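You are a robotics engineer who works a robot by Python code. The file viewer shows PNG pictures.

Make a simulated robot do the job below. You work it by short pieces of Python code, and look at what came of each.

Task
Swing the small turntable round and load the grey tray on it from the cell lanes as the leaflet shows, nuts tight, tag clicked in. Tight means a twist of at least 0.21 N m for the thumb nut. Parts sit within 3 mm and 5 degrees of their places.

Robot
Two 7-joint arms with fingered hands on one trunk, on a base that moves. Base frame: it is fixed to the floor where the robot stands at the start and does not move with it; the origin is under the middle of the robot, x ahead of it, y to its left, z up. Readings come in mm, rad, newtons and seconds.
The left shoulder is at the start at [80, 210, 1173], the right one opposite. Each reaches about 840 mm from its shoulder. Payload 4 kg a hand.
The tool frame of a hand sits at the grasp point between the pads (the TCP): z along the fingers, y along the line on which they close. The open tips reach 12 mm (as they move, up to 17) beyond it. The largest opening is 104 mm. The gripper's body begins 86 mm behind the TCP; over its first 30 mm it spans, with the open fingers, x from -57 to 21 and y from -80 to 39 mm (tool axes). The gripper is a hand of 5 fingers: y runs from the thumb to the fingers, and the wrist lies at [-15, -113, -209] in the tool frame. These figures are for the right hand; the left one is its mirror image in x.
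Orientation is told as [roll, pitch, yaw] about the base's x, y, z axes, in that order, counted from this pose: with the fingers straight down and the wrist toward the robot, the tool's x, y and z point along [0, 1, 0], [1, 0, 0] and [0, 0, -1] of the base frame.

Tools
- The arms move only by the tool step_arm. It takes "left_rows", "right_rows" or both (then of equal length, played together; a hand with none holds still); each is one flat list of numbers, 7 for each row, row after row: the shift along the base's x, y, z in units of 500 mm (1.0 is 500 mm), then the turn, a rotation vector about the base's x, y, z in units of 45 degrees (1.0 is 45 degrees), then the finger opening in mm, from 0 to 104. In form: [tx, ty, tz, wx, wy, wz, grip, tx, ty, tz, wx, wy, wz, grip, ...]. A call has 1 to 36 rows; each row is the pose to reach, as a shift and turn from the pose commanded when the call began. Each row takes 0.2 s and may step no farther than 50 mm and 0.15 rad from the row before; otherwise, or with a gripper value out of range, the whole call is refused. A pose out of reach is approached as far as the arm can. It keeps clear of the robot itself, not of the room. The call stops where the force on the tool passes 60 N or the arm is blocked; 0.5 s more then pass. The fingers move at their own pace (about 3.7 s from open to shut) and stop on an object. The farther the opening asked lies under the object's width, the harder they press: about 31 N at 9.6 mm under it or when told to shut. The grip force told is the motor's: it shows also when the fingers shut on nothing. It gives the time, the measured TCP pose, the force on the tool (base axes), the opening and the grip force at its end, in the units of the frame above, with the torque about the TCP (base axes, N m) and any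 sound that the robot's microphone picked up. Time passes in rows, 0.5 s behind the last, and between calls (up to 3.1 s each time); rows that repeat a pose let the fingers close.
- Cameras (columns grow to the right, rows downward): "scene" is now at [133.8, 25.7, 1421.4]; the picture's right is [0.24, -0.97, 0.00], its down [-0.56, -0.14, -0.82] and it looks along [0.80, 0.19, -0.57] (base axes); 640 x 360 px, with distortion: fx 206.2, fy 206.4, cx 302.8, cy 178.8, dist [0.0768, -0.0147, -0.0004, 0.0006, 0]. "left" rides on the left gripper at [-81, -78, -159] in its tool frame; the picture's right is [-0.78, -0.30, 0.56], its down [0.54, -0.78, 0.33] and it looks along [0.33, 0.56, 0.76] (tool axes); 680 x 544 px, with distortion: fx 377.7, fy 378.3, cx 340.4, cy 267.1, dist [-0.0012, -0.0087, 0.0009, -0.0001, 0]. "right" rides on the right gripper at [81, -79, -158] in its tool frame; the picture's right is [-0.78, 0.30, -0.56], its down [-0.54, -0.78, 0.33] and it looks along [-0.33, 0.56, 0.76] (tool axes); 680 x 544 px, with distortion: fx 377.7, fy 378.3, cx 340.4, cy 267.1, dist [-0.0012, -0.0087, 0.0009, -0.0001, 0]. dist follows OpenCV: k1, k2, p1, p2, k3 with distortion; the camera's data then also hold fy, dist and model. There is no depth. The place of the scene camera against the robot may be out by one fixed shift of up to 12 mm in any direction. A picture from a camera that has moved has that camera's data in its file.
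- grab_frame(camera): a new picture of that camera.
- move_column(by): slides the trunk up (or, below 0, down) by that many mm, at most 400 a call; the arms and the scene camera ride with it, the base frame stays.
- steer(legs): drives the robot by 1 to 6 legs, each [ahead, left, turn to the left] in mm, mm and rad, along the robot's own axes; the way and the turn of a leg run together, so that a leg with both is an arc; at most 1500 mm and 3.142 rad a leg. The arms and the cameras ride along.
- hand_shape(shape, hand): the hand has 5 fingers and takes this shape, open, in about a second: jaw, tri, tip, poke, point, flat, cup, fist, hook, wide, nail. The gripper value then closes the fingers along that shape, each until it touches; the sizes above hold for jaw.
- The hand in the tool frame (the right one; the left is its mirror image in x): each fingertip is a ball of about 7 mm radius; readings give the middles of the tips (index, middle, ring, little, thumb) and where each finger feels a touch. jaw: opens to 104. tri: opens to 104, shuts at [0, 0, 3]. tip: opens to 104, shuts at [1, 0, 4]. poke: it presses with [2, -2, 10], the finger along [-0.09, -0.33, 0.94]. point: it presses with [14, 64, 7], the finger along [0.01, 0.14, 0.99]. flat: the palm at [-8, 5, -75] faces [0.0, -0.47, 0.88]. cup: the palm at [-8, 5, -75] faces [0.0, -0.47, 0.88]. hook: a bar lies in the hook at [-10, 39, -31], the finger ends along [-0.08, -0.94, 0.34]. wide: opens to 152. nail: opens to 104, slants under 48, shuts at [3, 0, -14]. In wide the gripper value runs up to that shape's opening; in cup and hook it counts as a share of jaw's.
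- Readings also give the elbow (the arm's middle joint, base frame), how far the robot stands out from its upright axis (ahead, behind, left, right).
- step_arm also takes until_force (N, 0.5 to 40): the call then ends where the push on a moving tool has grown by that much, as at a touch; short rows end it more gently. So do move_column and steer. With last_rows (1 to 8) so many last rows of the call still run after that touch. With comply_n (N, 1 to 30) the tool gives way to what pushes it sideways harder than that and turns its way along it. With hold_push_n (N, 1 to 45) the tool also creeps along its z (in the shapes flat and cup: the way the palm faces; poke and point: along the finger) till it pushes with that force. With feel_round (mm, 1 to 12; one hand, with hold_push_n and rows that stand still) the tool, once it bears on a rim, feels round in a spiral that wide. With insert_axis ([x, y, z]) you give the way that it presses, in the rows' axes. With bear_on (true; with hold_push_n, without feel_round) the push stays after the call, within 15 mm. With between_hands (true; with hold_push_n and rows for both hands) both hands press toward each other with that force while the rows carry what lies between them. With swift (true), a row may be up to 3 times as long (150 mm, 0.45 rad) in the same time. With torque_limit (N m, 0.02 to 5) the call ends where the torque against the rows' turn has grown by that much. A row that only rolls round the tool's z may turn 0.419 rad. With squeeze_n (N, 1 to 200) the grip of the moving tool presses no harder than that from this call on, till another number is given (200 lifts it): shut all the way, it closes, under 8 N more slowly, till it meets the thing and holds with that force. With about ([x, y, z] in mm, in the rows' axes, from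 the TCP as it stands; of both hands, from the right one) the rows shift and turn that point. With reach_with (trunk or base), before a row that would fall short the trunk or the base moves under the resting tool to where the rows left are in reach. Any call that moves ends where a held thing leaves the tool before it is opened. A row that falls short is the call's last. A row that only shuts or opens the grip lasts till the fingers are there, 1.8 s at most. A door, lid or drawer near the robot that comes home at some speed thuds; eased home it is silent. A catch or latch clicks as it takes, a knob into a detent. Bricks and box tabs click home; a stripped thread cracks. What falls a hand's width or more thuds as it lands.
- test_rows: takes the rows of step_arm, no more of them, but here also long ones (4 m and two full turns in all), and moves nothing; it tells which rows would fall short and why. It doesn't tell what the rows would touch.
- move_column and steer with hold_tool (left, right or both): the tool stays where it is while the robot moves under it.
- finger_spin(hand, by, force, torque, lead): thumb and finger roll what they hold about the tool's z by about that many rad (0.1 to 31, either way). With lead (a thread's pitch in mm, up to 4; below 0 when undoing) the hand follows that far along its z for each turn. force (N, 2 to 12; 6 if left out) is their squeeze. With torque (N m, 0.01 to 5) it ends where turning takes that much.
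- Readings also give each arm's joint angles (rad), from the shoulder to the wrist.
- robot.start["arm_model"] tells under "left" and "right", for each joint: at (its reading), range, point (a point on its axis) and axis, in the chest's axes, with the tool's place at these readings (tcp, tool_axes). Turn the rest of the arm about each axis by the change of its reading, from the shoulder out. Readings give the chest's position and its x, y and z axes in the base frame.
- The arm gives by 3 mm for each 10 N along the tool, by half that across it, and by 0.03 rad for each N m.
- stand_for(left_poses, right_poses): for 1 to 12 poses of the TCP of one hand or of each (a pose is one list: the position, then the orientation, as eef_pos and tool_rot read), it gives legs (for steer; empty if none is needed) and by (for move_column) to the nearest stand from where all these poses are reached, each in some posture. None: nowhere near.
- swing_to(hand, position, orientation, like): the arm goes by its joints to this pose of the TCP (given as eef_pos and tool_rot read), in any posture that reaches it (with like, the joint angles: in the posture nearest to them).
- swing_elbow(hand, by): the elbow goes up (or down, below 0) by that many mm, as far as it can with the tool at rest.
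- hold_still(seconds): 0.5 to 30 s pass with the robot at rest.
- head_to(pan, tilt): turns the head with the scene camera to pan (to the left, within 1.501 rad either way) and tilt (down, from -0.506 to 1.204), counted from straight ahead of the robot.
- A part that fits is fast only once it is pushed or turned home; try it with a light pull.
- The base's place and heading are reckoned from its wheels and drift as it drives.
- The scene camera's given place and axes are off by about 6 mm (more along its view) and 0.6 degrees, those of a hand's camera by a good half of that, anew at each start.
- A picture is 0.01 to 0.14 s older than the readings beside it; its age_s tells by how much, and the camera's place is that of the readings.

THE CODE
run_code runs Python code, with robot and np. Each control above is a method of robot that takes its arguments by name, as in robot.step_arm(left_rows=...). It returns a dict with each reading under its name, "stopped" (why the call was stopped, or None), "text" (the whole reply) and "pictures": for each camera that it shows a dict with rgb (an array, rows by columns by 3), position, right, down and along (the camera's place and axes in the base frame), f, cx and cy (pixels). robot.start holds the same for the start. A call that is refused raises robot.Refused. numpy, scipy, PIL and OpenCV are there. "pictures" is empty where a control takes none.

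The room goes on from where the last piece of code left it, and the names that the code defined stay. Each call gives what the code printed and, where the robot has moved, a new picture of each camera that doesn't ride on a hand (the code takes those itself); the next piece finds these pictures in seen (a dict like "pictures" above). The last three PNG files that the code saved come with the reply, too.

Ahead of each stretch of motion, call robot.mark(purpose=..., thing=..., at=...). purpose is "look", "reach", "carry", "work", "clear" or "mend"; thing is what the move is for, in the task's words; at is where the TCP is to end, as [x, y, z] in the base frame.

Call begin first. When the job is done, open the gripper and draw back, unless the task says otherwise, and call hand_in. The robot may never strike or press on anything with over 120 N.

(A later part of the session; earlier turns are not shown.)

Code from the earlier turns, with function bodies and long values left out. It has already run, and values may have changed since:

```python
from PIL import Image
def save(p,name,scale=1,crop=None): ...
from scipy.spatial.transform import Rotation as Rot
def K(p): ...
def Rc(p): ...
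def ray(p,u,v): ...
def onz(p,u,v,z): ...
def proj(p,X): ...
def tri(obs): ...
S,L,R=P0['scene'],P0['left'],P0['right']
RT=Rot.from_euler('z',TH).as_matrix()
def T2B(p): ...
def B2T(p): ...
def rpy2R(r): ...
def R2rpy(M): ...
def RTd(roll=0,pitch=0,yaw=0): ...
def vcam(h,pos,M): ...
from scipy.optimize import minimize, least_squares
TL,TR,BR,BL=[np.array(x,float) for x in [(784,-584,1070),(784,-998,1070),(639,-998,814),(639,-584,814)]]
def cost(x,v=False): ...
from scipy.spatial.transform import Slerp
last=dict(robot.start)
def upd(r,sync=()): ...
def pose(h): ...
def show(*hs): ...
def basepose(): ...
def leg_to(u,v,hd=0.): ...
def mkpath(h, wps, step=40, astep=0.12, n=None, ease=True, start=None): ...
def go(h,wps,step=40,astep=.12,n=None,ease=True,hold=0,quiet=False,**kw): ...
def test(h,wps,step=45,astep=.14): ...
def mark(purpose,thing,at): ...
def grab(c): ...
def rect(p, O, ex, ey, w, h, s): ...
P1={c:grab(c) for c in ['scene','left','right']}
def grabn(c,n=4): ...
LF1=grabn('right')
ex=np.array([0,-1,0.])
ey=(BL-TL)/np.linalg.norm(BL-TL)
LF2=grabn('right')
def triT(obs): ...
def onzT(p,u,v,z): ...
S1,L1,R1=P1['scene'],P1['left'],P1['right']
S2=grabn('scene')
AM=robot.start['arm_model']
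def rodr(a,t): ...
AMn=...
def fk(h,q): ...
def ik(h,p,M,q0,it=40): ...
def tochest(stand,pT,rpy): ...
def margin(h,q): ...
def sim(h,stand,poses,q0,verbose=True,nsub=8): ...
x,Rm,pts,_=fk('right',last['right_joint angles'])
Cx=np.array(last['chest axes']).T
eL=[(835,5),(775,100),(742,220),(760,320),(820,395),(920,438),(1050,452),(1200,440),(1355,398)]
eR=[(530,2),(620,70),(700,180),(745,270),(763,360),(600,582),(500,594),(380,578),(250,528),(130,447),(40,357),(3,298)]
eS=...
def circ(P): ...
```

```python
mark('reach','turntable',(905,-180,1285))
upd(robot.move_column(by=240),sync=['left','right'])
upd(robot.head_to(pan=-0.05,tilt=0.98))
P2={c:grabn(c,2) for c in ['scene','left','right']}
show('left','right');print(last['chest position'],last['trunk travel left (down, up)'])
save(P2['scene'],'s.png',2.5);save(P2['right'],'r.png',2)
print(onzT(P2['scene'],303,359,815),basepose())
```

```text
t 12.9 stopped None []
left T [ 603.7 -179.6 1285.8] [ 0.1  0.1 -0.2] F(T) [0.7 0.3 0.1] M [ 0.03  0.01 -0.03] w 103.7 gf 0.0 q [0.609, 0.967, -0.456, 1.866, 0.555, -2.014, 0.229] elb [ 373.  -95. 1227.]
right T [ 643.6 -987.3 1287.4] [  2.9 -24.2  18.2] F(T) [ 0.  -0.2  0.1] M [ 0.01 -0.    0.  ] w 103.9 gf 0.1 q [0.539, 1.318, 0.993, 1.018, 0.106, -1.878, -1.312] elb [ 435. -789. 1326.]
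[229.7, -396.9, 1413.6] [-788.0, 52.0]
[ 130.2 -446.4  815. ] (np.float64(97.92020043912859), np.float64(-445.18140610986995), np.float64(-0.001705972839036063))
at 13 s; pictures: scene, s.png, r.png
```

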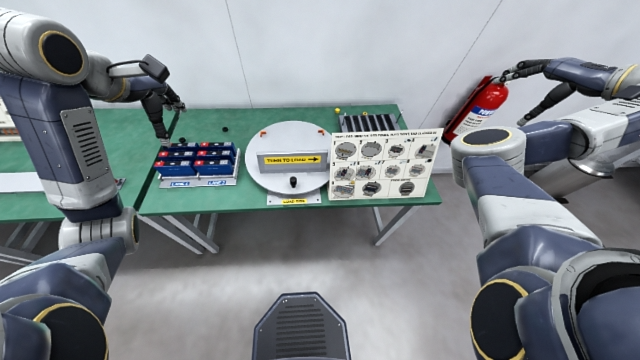

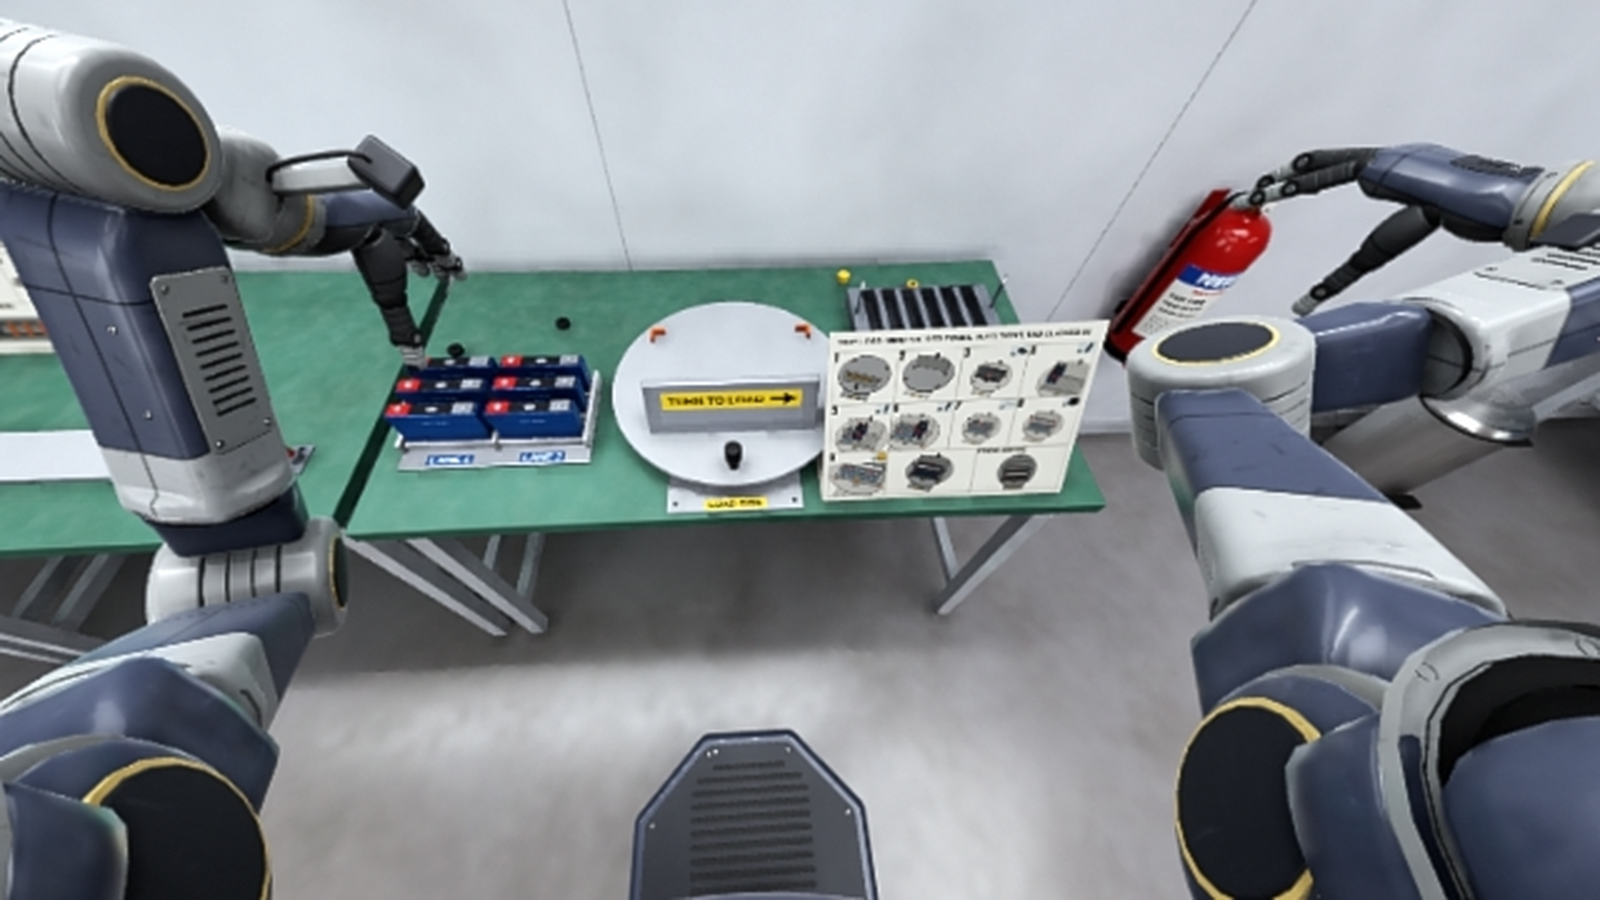

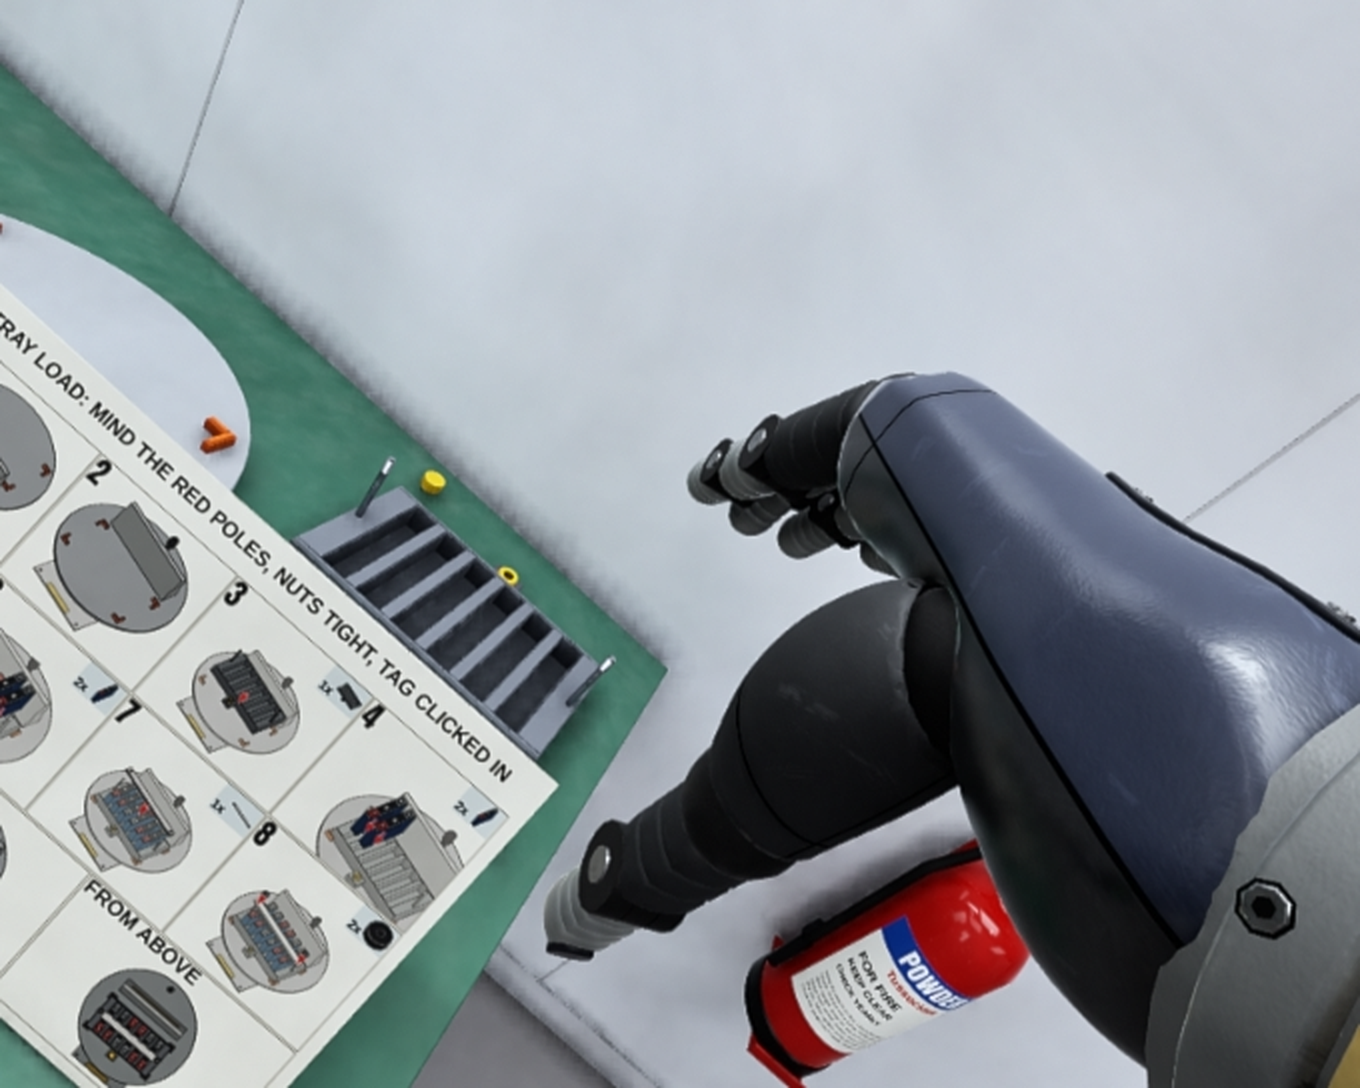

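```python
mark('reach','turntable',(1006,-180,1285))
r=upd(robot.steer(legs=[leg_to(500,-445)]),sync=['left','right'])
P3={c:grabn(c,3) for c in ['scene','left','right']}
show('left','right');print(B2T(last['chest position']),basepose(),last['stands out'])
save(P3['scene'],'s.png',3);save(P3['left'],'l.png',2);save(P3['right'],'r.png',2)
```

```text
t 16.1 stopped None []
left T [1002.5 -183.9 1287.3] [ 0.1  0.1 -0.4] F(T) [0.3 0.3 0.3] M [-0.03 -0.02  0.06] w 103.7 gf 0.1 q [0.609, 0.967, -0.454, 1.868, 0.555, -2.016, 0.229] elb [ 774.  -95. 1226.]
right T [1036.4 -991.6 1287.5] [  2.9 -24.2  17.7] F(T) [ 0.2 -0.5 -0.3] M [ 0.01 -0.01 -0.02] w 103.9 gf 0.1 q [0.539, 1.316, 0.995, 1.023, 0.106, -1.881, -1.312] elb [ 834. -793. 1326.]
[ 501.301 -447.73  1413.   ] (np.float64(500.83372869220403), np.float64(-445.495652284356), np.float64(-0.008705972839036069)) [613.0, 270.0, 418.0, 678.0]
at 16 s; pictures: scene, s.png, l.png, r.png
```

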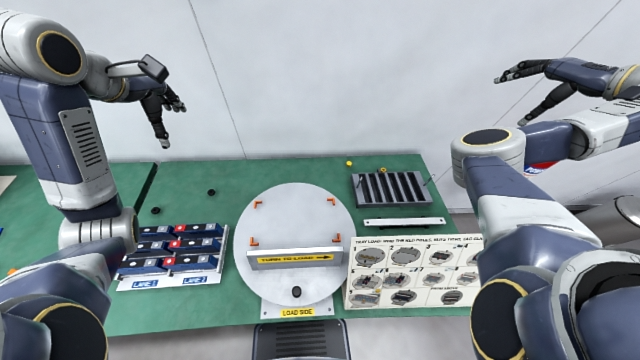

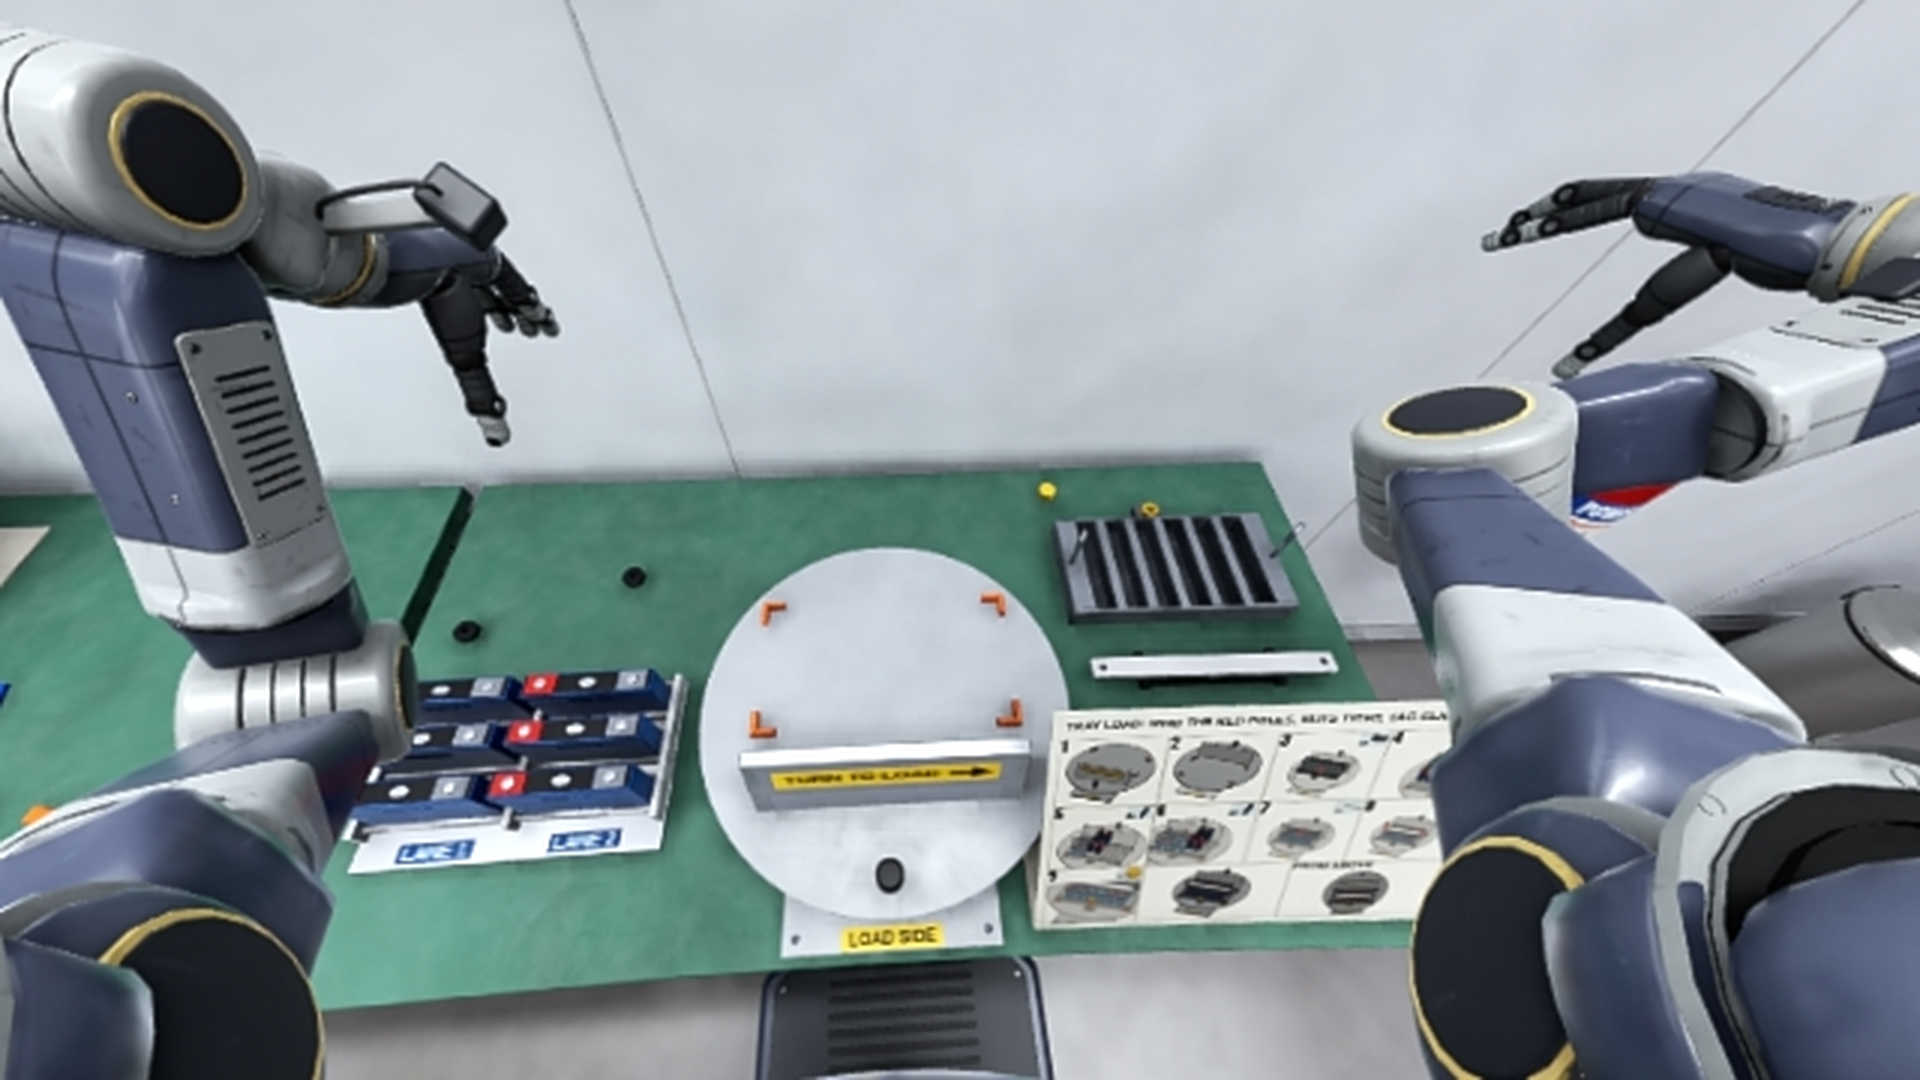

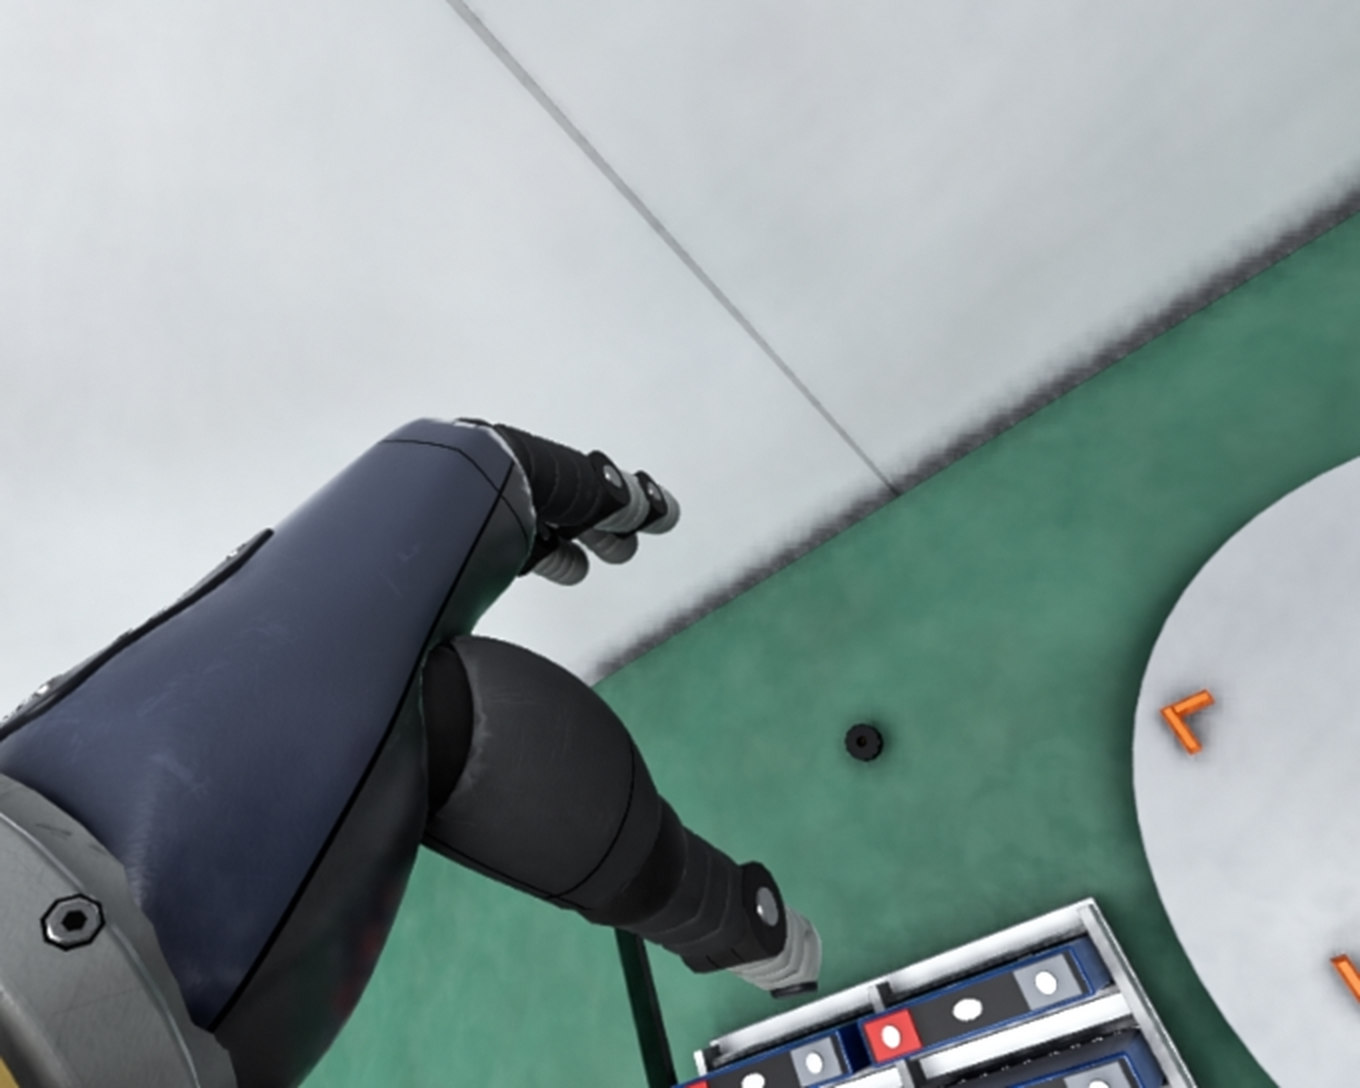

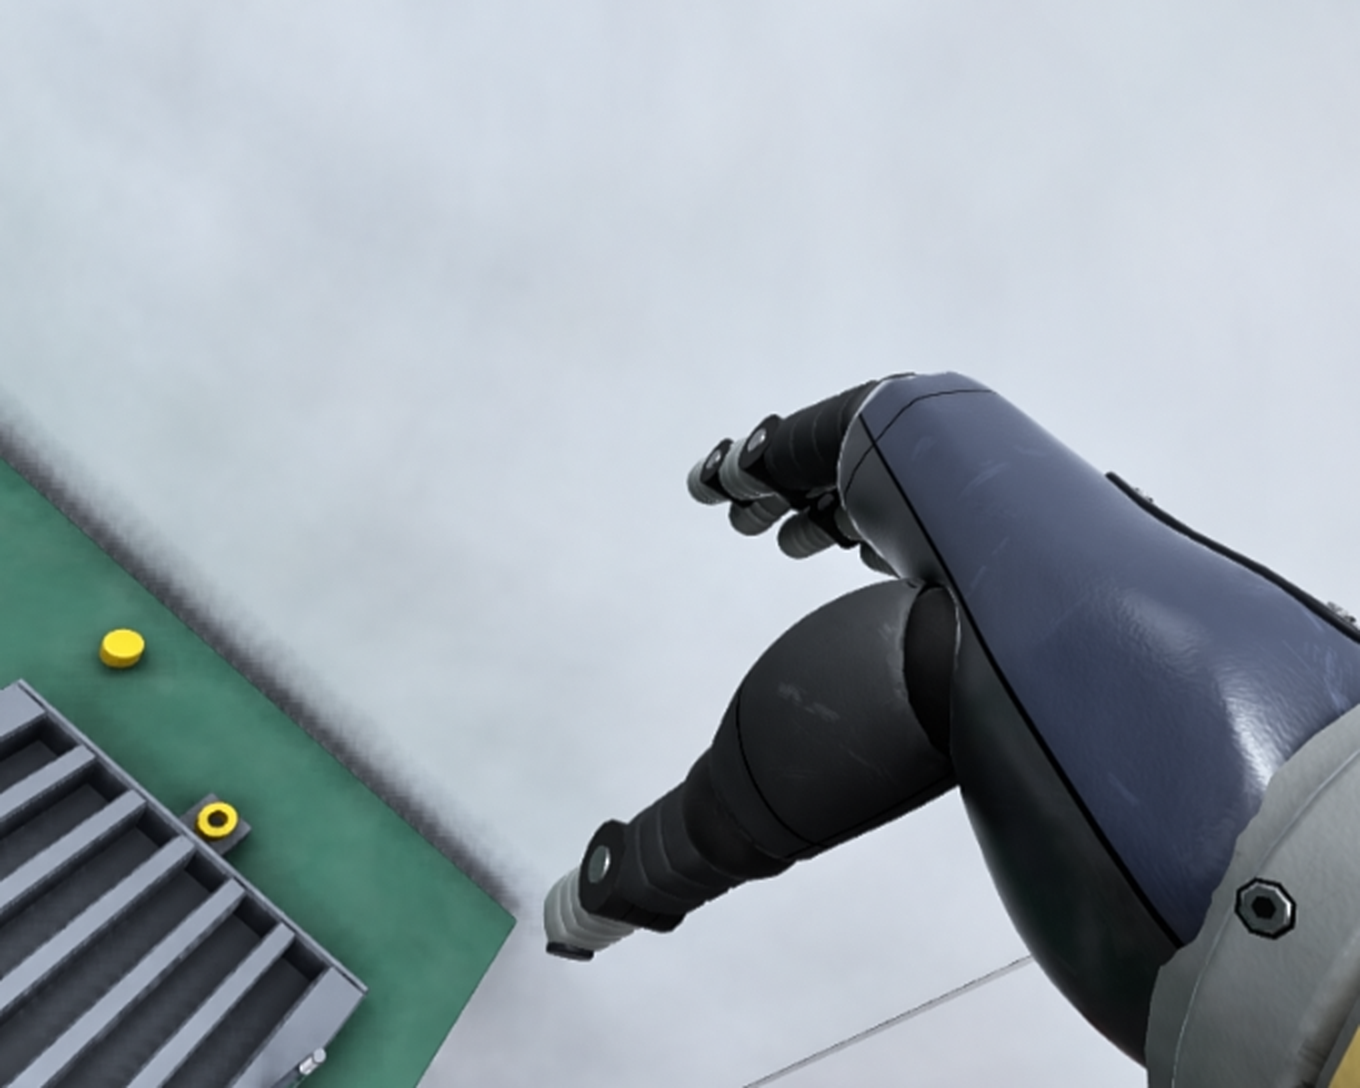

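```python
VIEWS={};OBS=[]
def addview(name,p,cam,stand): VIEWS[name]=(p,cam,stand)
def addobs(view,s,d,off=(0,0),sig=.7):
    for k,(u,v) in d.items():
        OBS[:]=[o for o in OBS if not(o[0]==view and o[1]==k)]
        OBS.append((view,k,off[0]+(u+.5)/s-.5,off[1]+(v+.5)/s-.5,sig))
for n,p,c,s_ in [('S',S,'scene',0),('L',L,'left',0),('R',R,'right',0),('L1',L1,'left',1),('R1',R1,'right',1),('S2',S2,'scene',1),('LF1',LF1,'right',1),('LF2',LF2,'right',1),('P2s',P2['scene'],'scene',1),('P2R',P2['right'],'right',1),('P2L',P2['left'],'left',1),('P3s',P3['scene'],'scene',2),('P3L',P3['left'],'left',2),('P3R',P3['right'],'right',2)]: addview(n,p,c,s_)
addobs('S',3,dict(bFL=(1130,705),scL=(1138,694),nut1=(906,503),tag=(1218,458),lfTR=(1719,437),lfTL=(1357,450),lnFR=(996,646),lnFL=(751,654)))
addobs('L',2,dict(nut1=(657,161),v23=(742,129),v22=(792,153),v21=(850,178),v13=(582,323),v12=(618,357),v11=(660,398),lnFR=(1078,202),lnFL=(702,608),tBL=(426,323)))
addobs('R',2,dict(bFL=(557,485),bFR=(826,578),scL=(581,470),scR=(815,558),wBL=(578,261),yTL=(695,173),yBL=(662,219),yTR=(956,338),tag=(909,157),tBR=(1066,270),lfTL=(1136,256),lnFR=(364,251),trBL=(929,186),wTL=(672,120),wTR=(998,338),stL=(1003,189)))
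addobs('L1',2,dict(bFL=(1212,585),scL=(1222,542),wBL=(977,370),yTL=(962,197),yBL=(992,255),nut1=(576,294),v23=(568,379),v22=(587,437),lnFR=(835,560),wTL=(885,208),wTLb=(868,190),tBL=(378,352)))
addobs('R1',2,dict(bFR=(413,710),scR=(402,672),wBL=(68,149),wBR=(599,513),yTL=(165,11),yBL=(149,89),yTR=(652,388),yBR=(613,430),tag=(843,243),lfTL=(889,282),wTR=(721,400),wTRb=(727,381),knob=(298,397),lfBL=(479,720),lfBR=(975,981)))
addobs('S2',6,dict(bFL=(721,779),bFR=(1177,886),scL=(750,757),scR=(1145,848),wBL=(727,528),wBR=(1240,622),yTL=(779,406),yBL=(777,459),yTR=(1215,474),yBR=(1202,532),nut1=(581,252),tag=(1333,266),lfTL=(1339,298),lnFR=(540,578),knob=(967,602),lfBL=(1250,882)),off=(180,130))
addobs('LF1',2,dict(nut1=(108,33),lfTL=(470,142),yTR=(283,310),yBR=(246,371)))
addobs('LF2',2,dict(lfBR=(368,1056)))
addobs('P2s',2.5,dict(bFL=(668,512),bFR=(803,508),scL=(675,504),scR=(795,499),wBL=(649,433),wBR=(813,429),nut1=(562,324),tag=(843,275),sock=(912,283),tBR=(992,261),lfTL=(831,333),lfTR=(1108,320),lfBL=(821,500),lfBR=(1061,492),nut2=(456,350)))
addobs('P2R',2,dict(tag=(432,482),sock=(508,574),tBR=(666,668),lfTR=(559,785),trBL=(402,486),trFL=(291,539),trFR=(538,755),stL=(391,459),stR=(612,659)))
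addobs('P3s',3,dict(bFL=(781,956),bFR=(1002,944),scL=(795,939),scR=(988,928),wBL=(757,810),wBR=(1018,797),nut1=(633,577),nut2=(467,631),tag=(1046,490),sock=(1149,509),tBR=(1262,462),tBL=(481,487),lfTL=(1054,712),lfBL=(1036,929),v23=(586,682),v22=(574,729),v21=(560,780),v13=(440,689),v12=(421,738),v11=(399,791),lnFR=(659,849),lnFL=(349,873),trBL=(1055,521),trBR=(1257,513),trFL=(1073,614),trFR=(1298,604),knob=(889,878),wTL=(739,767),wTR=(1030,754),wTLb=(741,753),wTRb=(1028,741),stL=(1086,529),stR=(1302,523)))
addobs('P3L',2,dict(nut1=(864,742),v23=(967,1009)))
addobs('P3R',2,dict(tag=(122,647),sock=(217,819),tBR=(515,919),trBL=(21,680),trBR=(367,990),stR=(320,1055)))
CORR={c:np.zeros(6) for c in ['scene','left','right']};STC={0:np.zeros(3),1:np.zeros(3),2:np.zeros(3)};REF=2
STP={0:np.zeros(3),1:T2B([98,-445,0]),2:T2B([501,-445,0])}
def fix(p,cam,stand=None,corr=None,stc=None):
    c=CORR[cam] if corr is None else corr;U,_,Vt=np.linalg.svd(Rc(p));C=U@Vt
    pos=p['position']+C@c[:3];C=C@Rot.from_rotvec(c[3:]/1000).as_matrix()
    if stand is not None:
        s=STC[stand] if stc is None else stc;Z=Rot.from_rotvec([0,0,s[2]/1000]).as_matrix()
        pos=STP[stand]+Z@(pos-STP[stand])+[s[0],s[1],0];C=Z@C
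    q=dict(p);q['position']=pos;q['right'],q['down'],q['along']=C.T;return q
PT={}
def BA(extra=None,verbose=True):
    from collections import Counter
    cnt=Counter(o[1] for o in OBS);names=[k for k in cnt if cnt[k]>1];ob=[o for o in OBS if cnt[o[1]]>1]
    for k in names:
        if k not in PT: PT[k]=triT([(fix(*VIEWS[o[0]]),o[2],o[3]) for o in ob if o[1]==k])[0]
    cams=list(CORR);sts=[s for s in STC if s!=REF];vs=sorted({o[0] for o in ob})
    by={v:(np.array([names.index(o[1]) for o in ob if o[0]==v]),np.array([o[2:4] for o in ob if o[0]==v]),np.array([o[4] for o in ob if o[0]==v])) for v in vs}
    n0=18+3*len(sts)
    def res(x,raw=False):
        X=x[n0:].reshape(-1,3);out=[];rr={}
        for v in vs:
            p,c,s=VIEWS[v];i=cams.index(c)
            q=fix(p,c,s,x[6*i:6*i+6],x[18+3*sts.index(s):21+3*sts.index(s)] if s!=REF else np.zeros(3))
            e=proj(q,T2B(X[by[v][0]]))-by[v][1];rr[v]=e;out.append((e/by[v][2][:,None]).ravel())
        if raw:return rr
        out.append(x[:18]/np.r_[[7,7,8,7,7,7],[2.5,2.5,3,4,4,4]*2]);out.append(x[18:n0]/np.tile([12,12,10],len(sts)))
        if extra: out.append(np.array(extra(dict(zip(names,X)),dict(zip(cams,x[:18].reshape(3,6))))))
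        return np.concatenate(out)
    x0=np.concatenate([CORR[c] for c in cams]+[STC[s] for s in sts]+[PT[k] for k in names])
    o=least_squares(res,x0,loss='soft_l1',f_scale=1.5,max_nfev=30);x=o.x
    sdv=np.sqrt(np.diag(np.linalg.inv(o.jac.T@o.jac)))
    for i,c in enumerate(cams):CORR[c]=x[6*i:6*i+6];print(c,CORR[c].round(1),'+-',sdv[6*i:6*i+6].round(1))
    for i,s in enumerate(sts):STC[s]=x[18+3*i:21+3*i];print('stand',s,STC[s].round(1))
    for i,k in enumerate(names):
        PT[k]=x[n0+3*i:n0+3*i+3]
        if verbose is True or (verbose and k.startswith(verbose)):print(k,PT[k].round(1),sdv[n0+3*i:n0+3*i+3].round(1))
    rr=res(x,True)
    print({v:round(float(np.sqrt((rr[v]**2).mean())),2) for v in vs})
    print('big',[(v,names[i],e.round(1).tolist()) for v in vs for i,e in zip(by[v][0],rr[v]) if np.linalg.norm(e)>2])
BA()
save(P2['left'],'l.png',2)
```

```text
scene [1.6 5.2 1.  0.4 6.7 0.1] +- [2.6 2.7 2.  2.6 2.4 1.8]
left [-3.9 -3.4 -1.5  3.4 -3.1 -4.3] +- [1.9 2.2 1.8 3.  3.1 2.3]
right [-2.4  2.3 -1.8 -3.2  7.2 -0.5] +- [2.4 1.7 1.1 2.6 2.  1.9]
stand 0 [-1.3  4.1 -8.2]
stand 1 [-4.6 -1.5 -3.4]
bFL [ 627.1 -323.4  806. ] [2.  2.3 3.1]
scL [ 640.6 -337.2  810.8] [2.  2.3 3. ]
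nut1 [1105.8  -77.8  813.5] [2.  2.5 2.8]
tag [1229.1 -723.2  816.7] [2.  2.5 2.7]
lfTR [  779.8 -1018.4  1064.9] [2.6 2.4 3. ]
lfTL [ 784. -599. 1067.] [1.5 2.3 1.8]
lnFR [ 739.2 -175.5  807.2] [2.  2.3 2.7]
lnFL [744.8 157.8 805.9] [2.7 3.2 4. ]
v23 [909.5 -91.4 901.4] [1.9 2.3 2.5]
v22 [855.4 -91.  900. ] [2.2 2.4 2.5]
v21 [799.9 -90.2 901.4] [2.4 2.5 2.8]
v13 [914.3  71.5 899.5] [3.2 2.8 3.1]
v12 [858.7  71.4 900.3] [2.9 2.8 3.1]
v11 [803.6  72.1 900. ] [2.7 2.8 3. ]
tBL [1301.2  198.7  797.9] [5.6 4.  4.3]
bFR [ 622.6 -560.5  809. ] [2.  2.5 2.7]
scR [ 636.3 -545.9  812.3] [2.  2.5 2.8]
wBL [ 759.8 -295.6  860.6] [1.9 2.2 2.4]
yTL [ 775.7 -324.1  950.7] [1.9 2.1 2.1]
yBL [ 768.4 -324.4  916.6] [1.9 2.1 2.2]
yTR [ 772.8 -563.2  951.1] [1.6 2.3 2. ]
tBR [ 1277.4 -1098.9   803.7] [2.8 2.9 3.6]
trBL [1153.4 -719.8  841.2] [1.8 2.5 2.8]
wTL [ 780.1 -296.2  967.9] [2.4 2.1 2.5]
wTR [ 777.3 -592.3  967.4] [2.3 2.5 2.4]
stL [1073.6 -725.8  924.1] [2.4 2.6 2.6]
wTLb [ 794.8 -295.6  968.2] [3.  2.2 3.1]
wBR [ 754.8 -592.4  860.2] [3.4 2.7 5. ]
yBR [ 765.  -563.9  916.2] [1.8 2.3 2.1]
wTRb [ 786.8 -590.4  971. ] [3.2 2.5 3.4]
knob [ 679.2 -442.2  923.6] [2.5 2.3 4.1]
lfBL [ 633.6 -595.3  808.3] [2.4 2.7 4.8]
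lfBR [  627.8 -1016.8   807.5] [2.2 2.4 2.8]
sock [1172.7 -873.2  830.8] [2.5 2.5 4. ]
nut2 [1034.5  130.5  809.9] [ 8.3  9.3 12.5]
trFL [ 994.3 -713.7  837.2] [3.6 2.9 4.5]
trFR [  991.1 -1023.9   840. ] [4.  2.9 4.6]
stR [ 1069.9 -1018.6   922.1] [2.1 2.5 3.4]
trBR [ 1147.9 -1028.4   838. ] [3.6 2.8 6.5]
{'L': 0.23, 'L1': 0.24, 'LF1': 0.22, 'LF2': 0.32, 'P2R': 0.34, 'P2s': 0.34, 'P3L': 0.23, 'P3R': 0.16, 'P3s': 0.28, 'R': 0.29, 'R1': 0.33, 'S': 0.34, 'S2': 0.27}
big []
at 16 s; pictures: l.png
```

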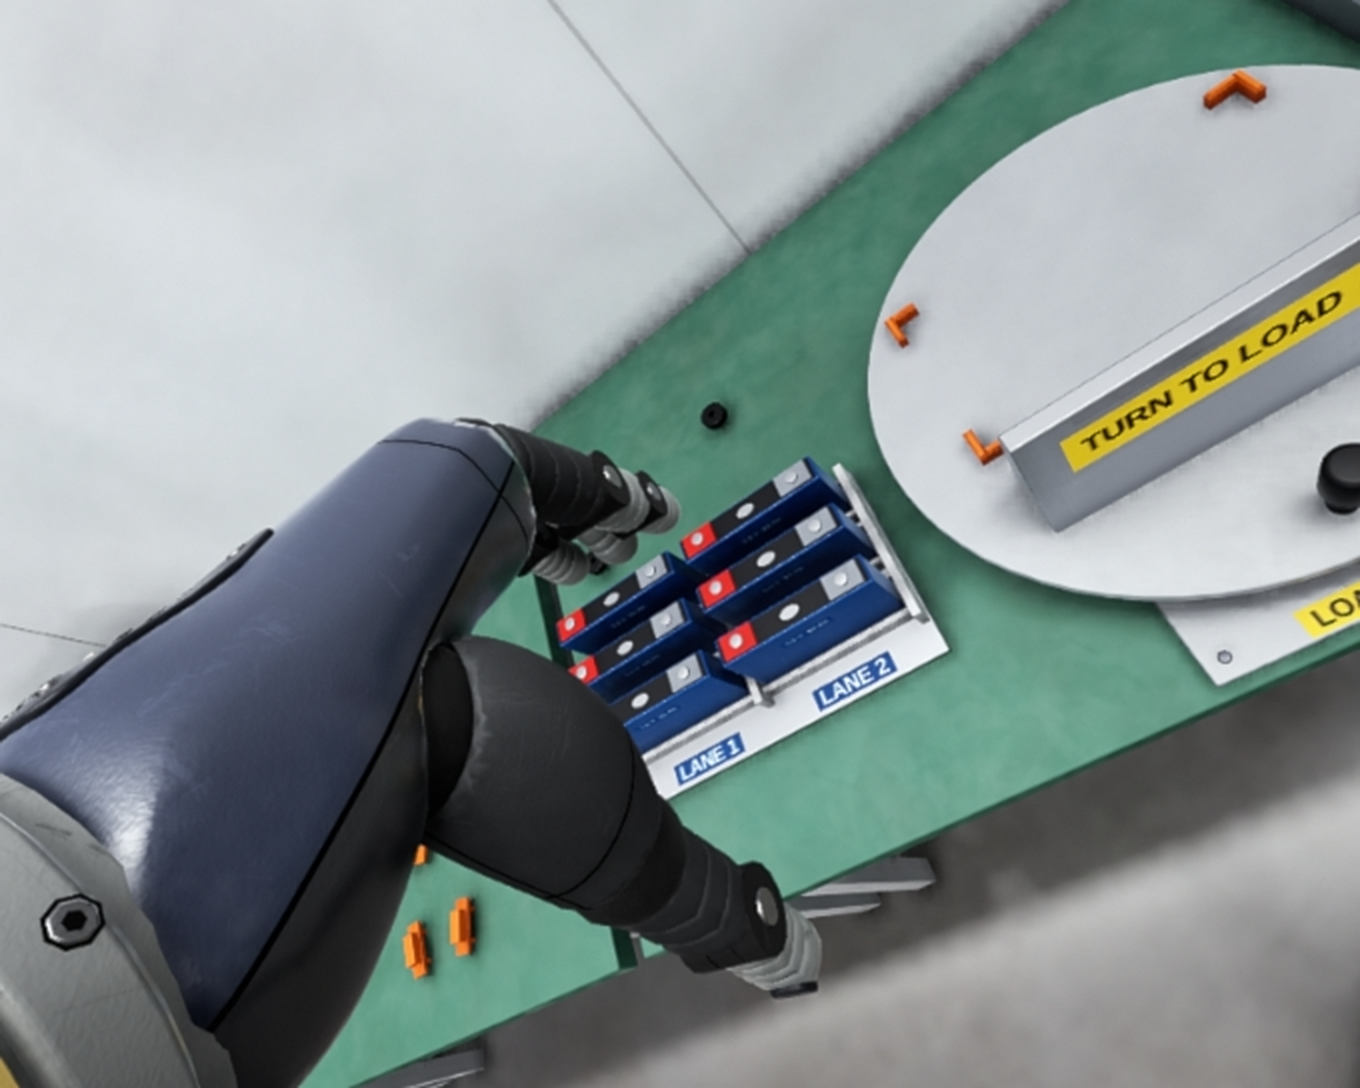

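```python
OBS[:]=[o[:4]+(.45,) for o in OBS]
addobs('P2L',2,dict(nut1=(713,415),v23=(744,510),v22=(766,560),v21=(789,611),v13=(611,599),v12=(625,648),v11=(640,700),lnFR=(948,649),bFL=(1217,685),scL=(1224,657),wBL=(1057,532),wTL=(1007,451),wTLb=(998,437),yTL=(1060,442),yBL=(1075,472)),sig=.45)
BA(verbose=('w','v','nut','knob'))
e2L=[(1290,64),(1150,85),(1000,165),(900,275),(868,380),(895,480),(980,560),(1100,596),(1230,590),(1355,550)]
e3s=[(890,547),(790,580),(720,660),(699,740),(725,825),(800,895),(890,918),(980,893),(1040,825),(1062,680),(1000,585)]
for z in [856,860]:
    print(z,circ([onzT(fix(*VIEWS['L1']),u/2-.25,v/2-.25,z) for u,v in eL]),circ([onzT(fix(*VIEWS['R1']),u/2-.25,v/2-.25,z) for u,v in eR]),circ([onzT(fix(*VIEWS['P2L']),u/2-.25,v/2-.25,z) for u,v in e2L]),circ([onzT(fix(*VIEWS['P3s']),u/3-.33,v/3-.33,z) for u,v in e3s]))
ST=(498,-447,1413,-.5)
Cc=np.array([880,-446.]);rw=96
def wallpose(phi,z=952,yoff=-180):
    a=np.radians(phi-1);return ((Cc[0]-rw*np.cos(a),Cc[1]-rw*np.sin(a),z),(0,0,phi-1+yoff))
path=[((900,-330,1180),(0,0,-90)),wallpose(0,1040),wallpose(0)]+[wallpose(a) for a in range(30,181,30)]
sim('left',ST,path,last['left_joint angles'])
test('left',path[:3]);test('left',path)
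```

```text
scene [1.4 4.4 0.4 0.7 7.8 0. ] +- [2.1 2.  1.4 1.8 1.7 1.3]
left [-5.3 -1.8 -1.6  9.   0.5 -5.7] +- [1.3 1.7 1.6 1.7 1.2 1.5]
right [-1.8  2.  -2.  -3.   8.5 -0.6] +- [2.1 1.3 0.9 1.9 1.4 1.4]
stand 0 [-1.2  5.  -8.5]
stand 1 [-4.6 -0.8 -4.2]
nut1 [1106.9  -79.8  815. ] [1.4 1.8 2. ]
v23 [910.8 -92.5 902.2] [1.3 1.8 1.8]
v22 [855.7 -91.8 901.2] [1.5 1.8 1.8]
v21 [800.8 -91.  902.1] [1.5 1.9 1.9]
v13 [914.6  70.7 900.3] [1.9 2.  2. ]
v12 [858.6  70.7 901.3] [1.8 2.  2.1]
v11 [804.1  71.6 900.5] [1.7 2.  2. ]
wBL [ 760.8 -296.1  861. ] [1.4 1.8 1.7]
wTL [ 781.7 -296.4  968.1] [1.5 1.8 1.7]
wTR [ 777.9 -592.8  968.4] [1.6 2.  1.8]
wTLb [ 795.4 -295.6  969.2] [1.7 1.8 2. ]
wBR [ 755.4 -593.   861.3] [2.3 2.1 3.5]
wTRb [ 787.3 -590.9  972.1] [2.1 2.  2.3]
knob [ 679.8 -442.7  924.7] [1.8 1.9 2.9]
nut2 [1034.3  128.2  812.4] [5.4 6.  8. ]
{'L': 0.26, 'L1': 0.32, 'LF1': 0.17, 'LF2': 0.27, 'P2L': 0.44, 'P2R': 0.31, 'P2s': 0.35, 'P3L': 0.17, 'P3R': 0.12, 'P3s': 0.31, 'R': 0.3, 'R1': 0.35, 'S': 0.3, 'S2': 0.28}
big []
856 (array([ 881.5, -448.6]), np.float64(233.9), np.float64(1.24)) (array([ 882.9, -443.3]), np.float64(233.0), np.float64(2.19)) (array([ 880.4, -447.7]), np.float64(231.0), np.float64(2.82)) (array([ 879.2, -447.5]), np.float64(227.8), np.float64(2.32))
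860 (array([ 877.5, -446.5]), np.float64(231.3), np.float64(1.2)) (array([ 878.8, -443.8]), np.float64(230.4), np.float64(2.17)) (array([ 878. , -446.4]), np.float64(229.5), np.float64(2.78)) (array([ 877.9, -447.6]), np.float64(226.7), np.float64(2.3))
[ 900 -330 1180] [  0   0 -90] err 0.000/0.000 m 0.02 [ 0.55  0.68 -0.62  1.82  1.2  -1.98 -0.84] elb [ 725. -137. 1171.] wr [ 915. -217. 1389.]
[ 784. -444. 1040.] [   0    0 -181] err 0.000/0.001 m 0.01 [ 0.13  0.73 -1.2   1.46  1.3  -2.   -1.89] elb [ 772. -196. 1186.] wr [ 897. -461. 1249.]
[ 784. -444.  952.] [   0    0 -181] err 0.001/0.001 m 0.19 [ 0.13  0.65 -1.29  1.25  1.18 -1.82 -2.08] elb [ 753. -197. 1171.] wr [ 897. -461. 1161.]
[ 796. -493.  952.] [   0    0 -151] err 0.000/0.001 m 0.40 [ 0.13  0.57 -1.15  1.26  1.16 -1.61 -1.7 ] elb [ 733. -202. 1158.] wr [ 903. -451. 1161.]
[ 831. -528.  952.] [   0    0 -121] err 0.000/0.001 m 0.64 [ 0.13  0.51 -1.06  1.29  1.06 -1.37 -1.31] elb [ 714. -204. 1147.] wr [ 902. -439. 1161.]
[ 878. -542.  952.] [  0   0 -91] err 0.000/0.001 m 0.87 [ 0.14  0.44 -0.99  1.33  0.85 -1.14 -0.88] elb [ 695. -206. 1138.] wr [ 895. -429. 1161.]
[ 927. -530.  952.] [  0   0 -61] err 0.000/0.000 m 1.01 [ 0.13  0.37 -0.91  1.38  0.5  -1.   -0.35] elb [ 674. -211. 1130.] wr [ 885. -423. 1161.]
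[ 962. -495.  952.] [  0   0 -31] err 0.000/0.000 m 1.01 [ 0.08  0.31 -0.82  1.42  0.08 -1.    0.24] elb [ 657. -219. 1124.] wr [ 873. -424. 1161.]
[ 976. -448.  952.] [ 0  0 -1] err 0.000/0.000 m 0.84 [ 0.01  0.27 -0.75  1.44 -0.26 -1.17  0.81] elb [ 647. -225. 1121.] wr [ 863. -431. 1161.]
26 every row is in reach
left fingertips at the last pose, as now bent (base frame): [[823.0, -205.0, 948.0], [826.0, -221.0, 946.0], [830.0, -238.0, 950.0], [837.0, -251.0, 969.0], [937.0, -178.0, 949.0]]
36 left hand would fall short: row 19 (row 19: the arm would meet the robot's body; short by 31.0 mm and 4.677 rad; another posture of the arm reaches the last pose; with reach_with the robot looks for a place from which the rows are in reach)
left fingertips at the last pose, as now bent (base frame): [[1122.0, -131.0, 948.0], [1118.0, -115.0, 946.0], [1114.0, -98.0, 950.0], [1107.0, -84.0, 969.0], [1008.0, -158.0, 949.0]]
at 16 s; pictures: scene
```

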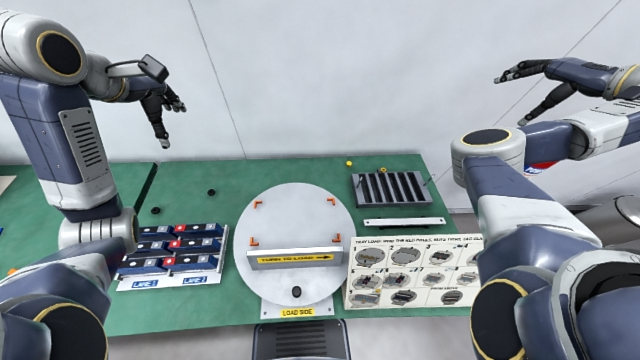

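```python
_mk=mkpath
def mkpath(*a,**k):
    rows,end=_mk(*a,**k);prev=np.zeros(3)
    for r in rows:
        w=r[3:6];n=np.linalg.norm(w)
        if n>2:
            alt=w-8*w/n
            if np.linalg.norm(alt-prev)<np.linalg.norm(w-prev): r[3:6]=alt
        prev=r[3:6].copy()
    return rows,end
Cc=np.array([878,-446.]);rw=92.5
mark('reach','turntable',wallpose(0,953)[0])
go('left',[((860,-340,1130),(0,0,-100),75)],astep=.14)
A1=grabn('left',2);addview('A1',A1,'left',2)
go('left',[wallpose(0,1010)+(48,)],astep=.14)
A2=grabn('left',2);addview('A2',A2,'left',2)
save(A1,'a.png',2);save(A2,'b.png',2)
```

```text
t 20.0 stopped None []
left T [ 860.1 -339.5 1128.1] [ -0.2   0.2 -99.9] F(T) [-0.4 -0.4  0.4] M [-0.01 -0.02  0.01] w 75.5 gf 0.1 q [0.874, 0.684, -1.114, 1.887, 1.323, -1.787, -0.962] elb [ 684.  -88. 1173.]
t 23.0 stopped None []
left T [ 785.9 -443.3 1008.4] [ -0.2  -0.1 178.8] F(T) [-0.   0.2  0.5] M [ 0.02 -0.02  0.03] w 47.9 gf 0.1 q [0.199, 0.853, -1.466, 1.412, 1.447, -1.787, -1.911] elb [ 800. -176. 1216.]
at 23 s; pictures: scene, a.png, b.png
```

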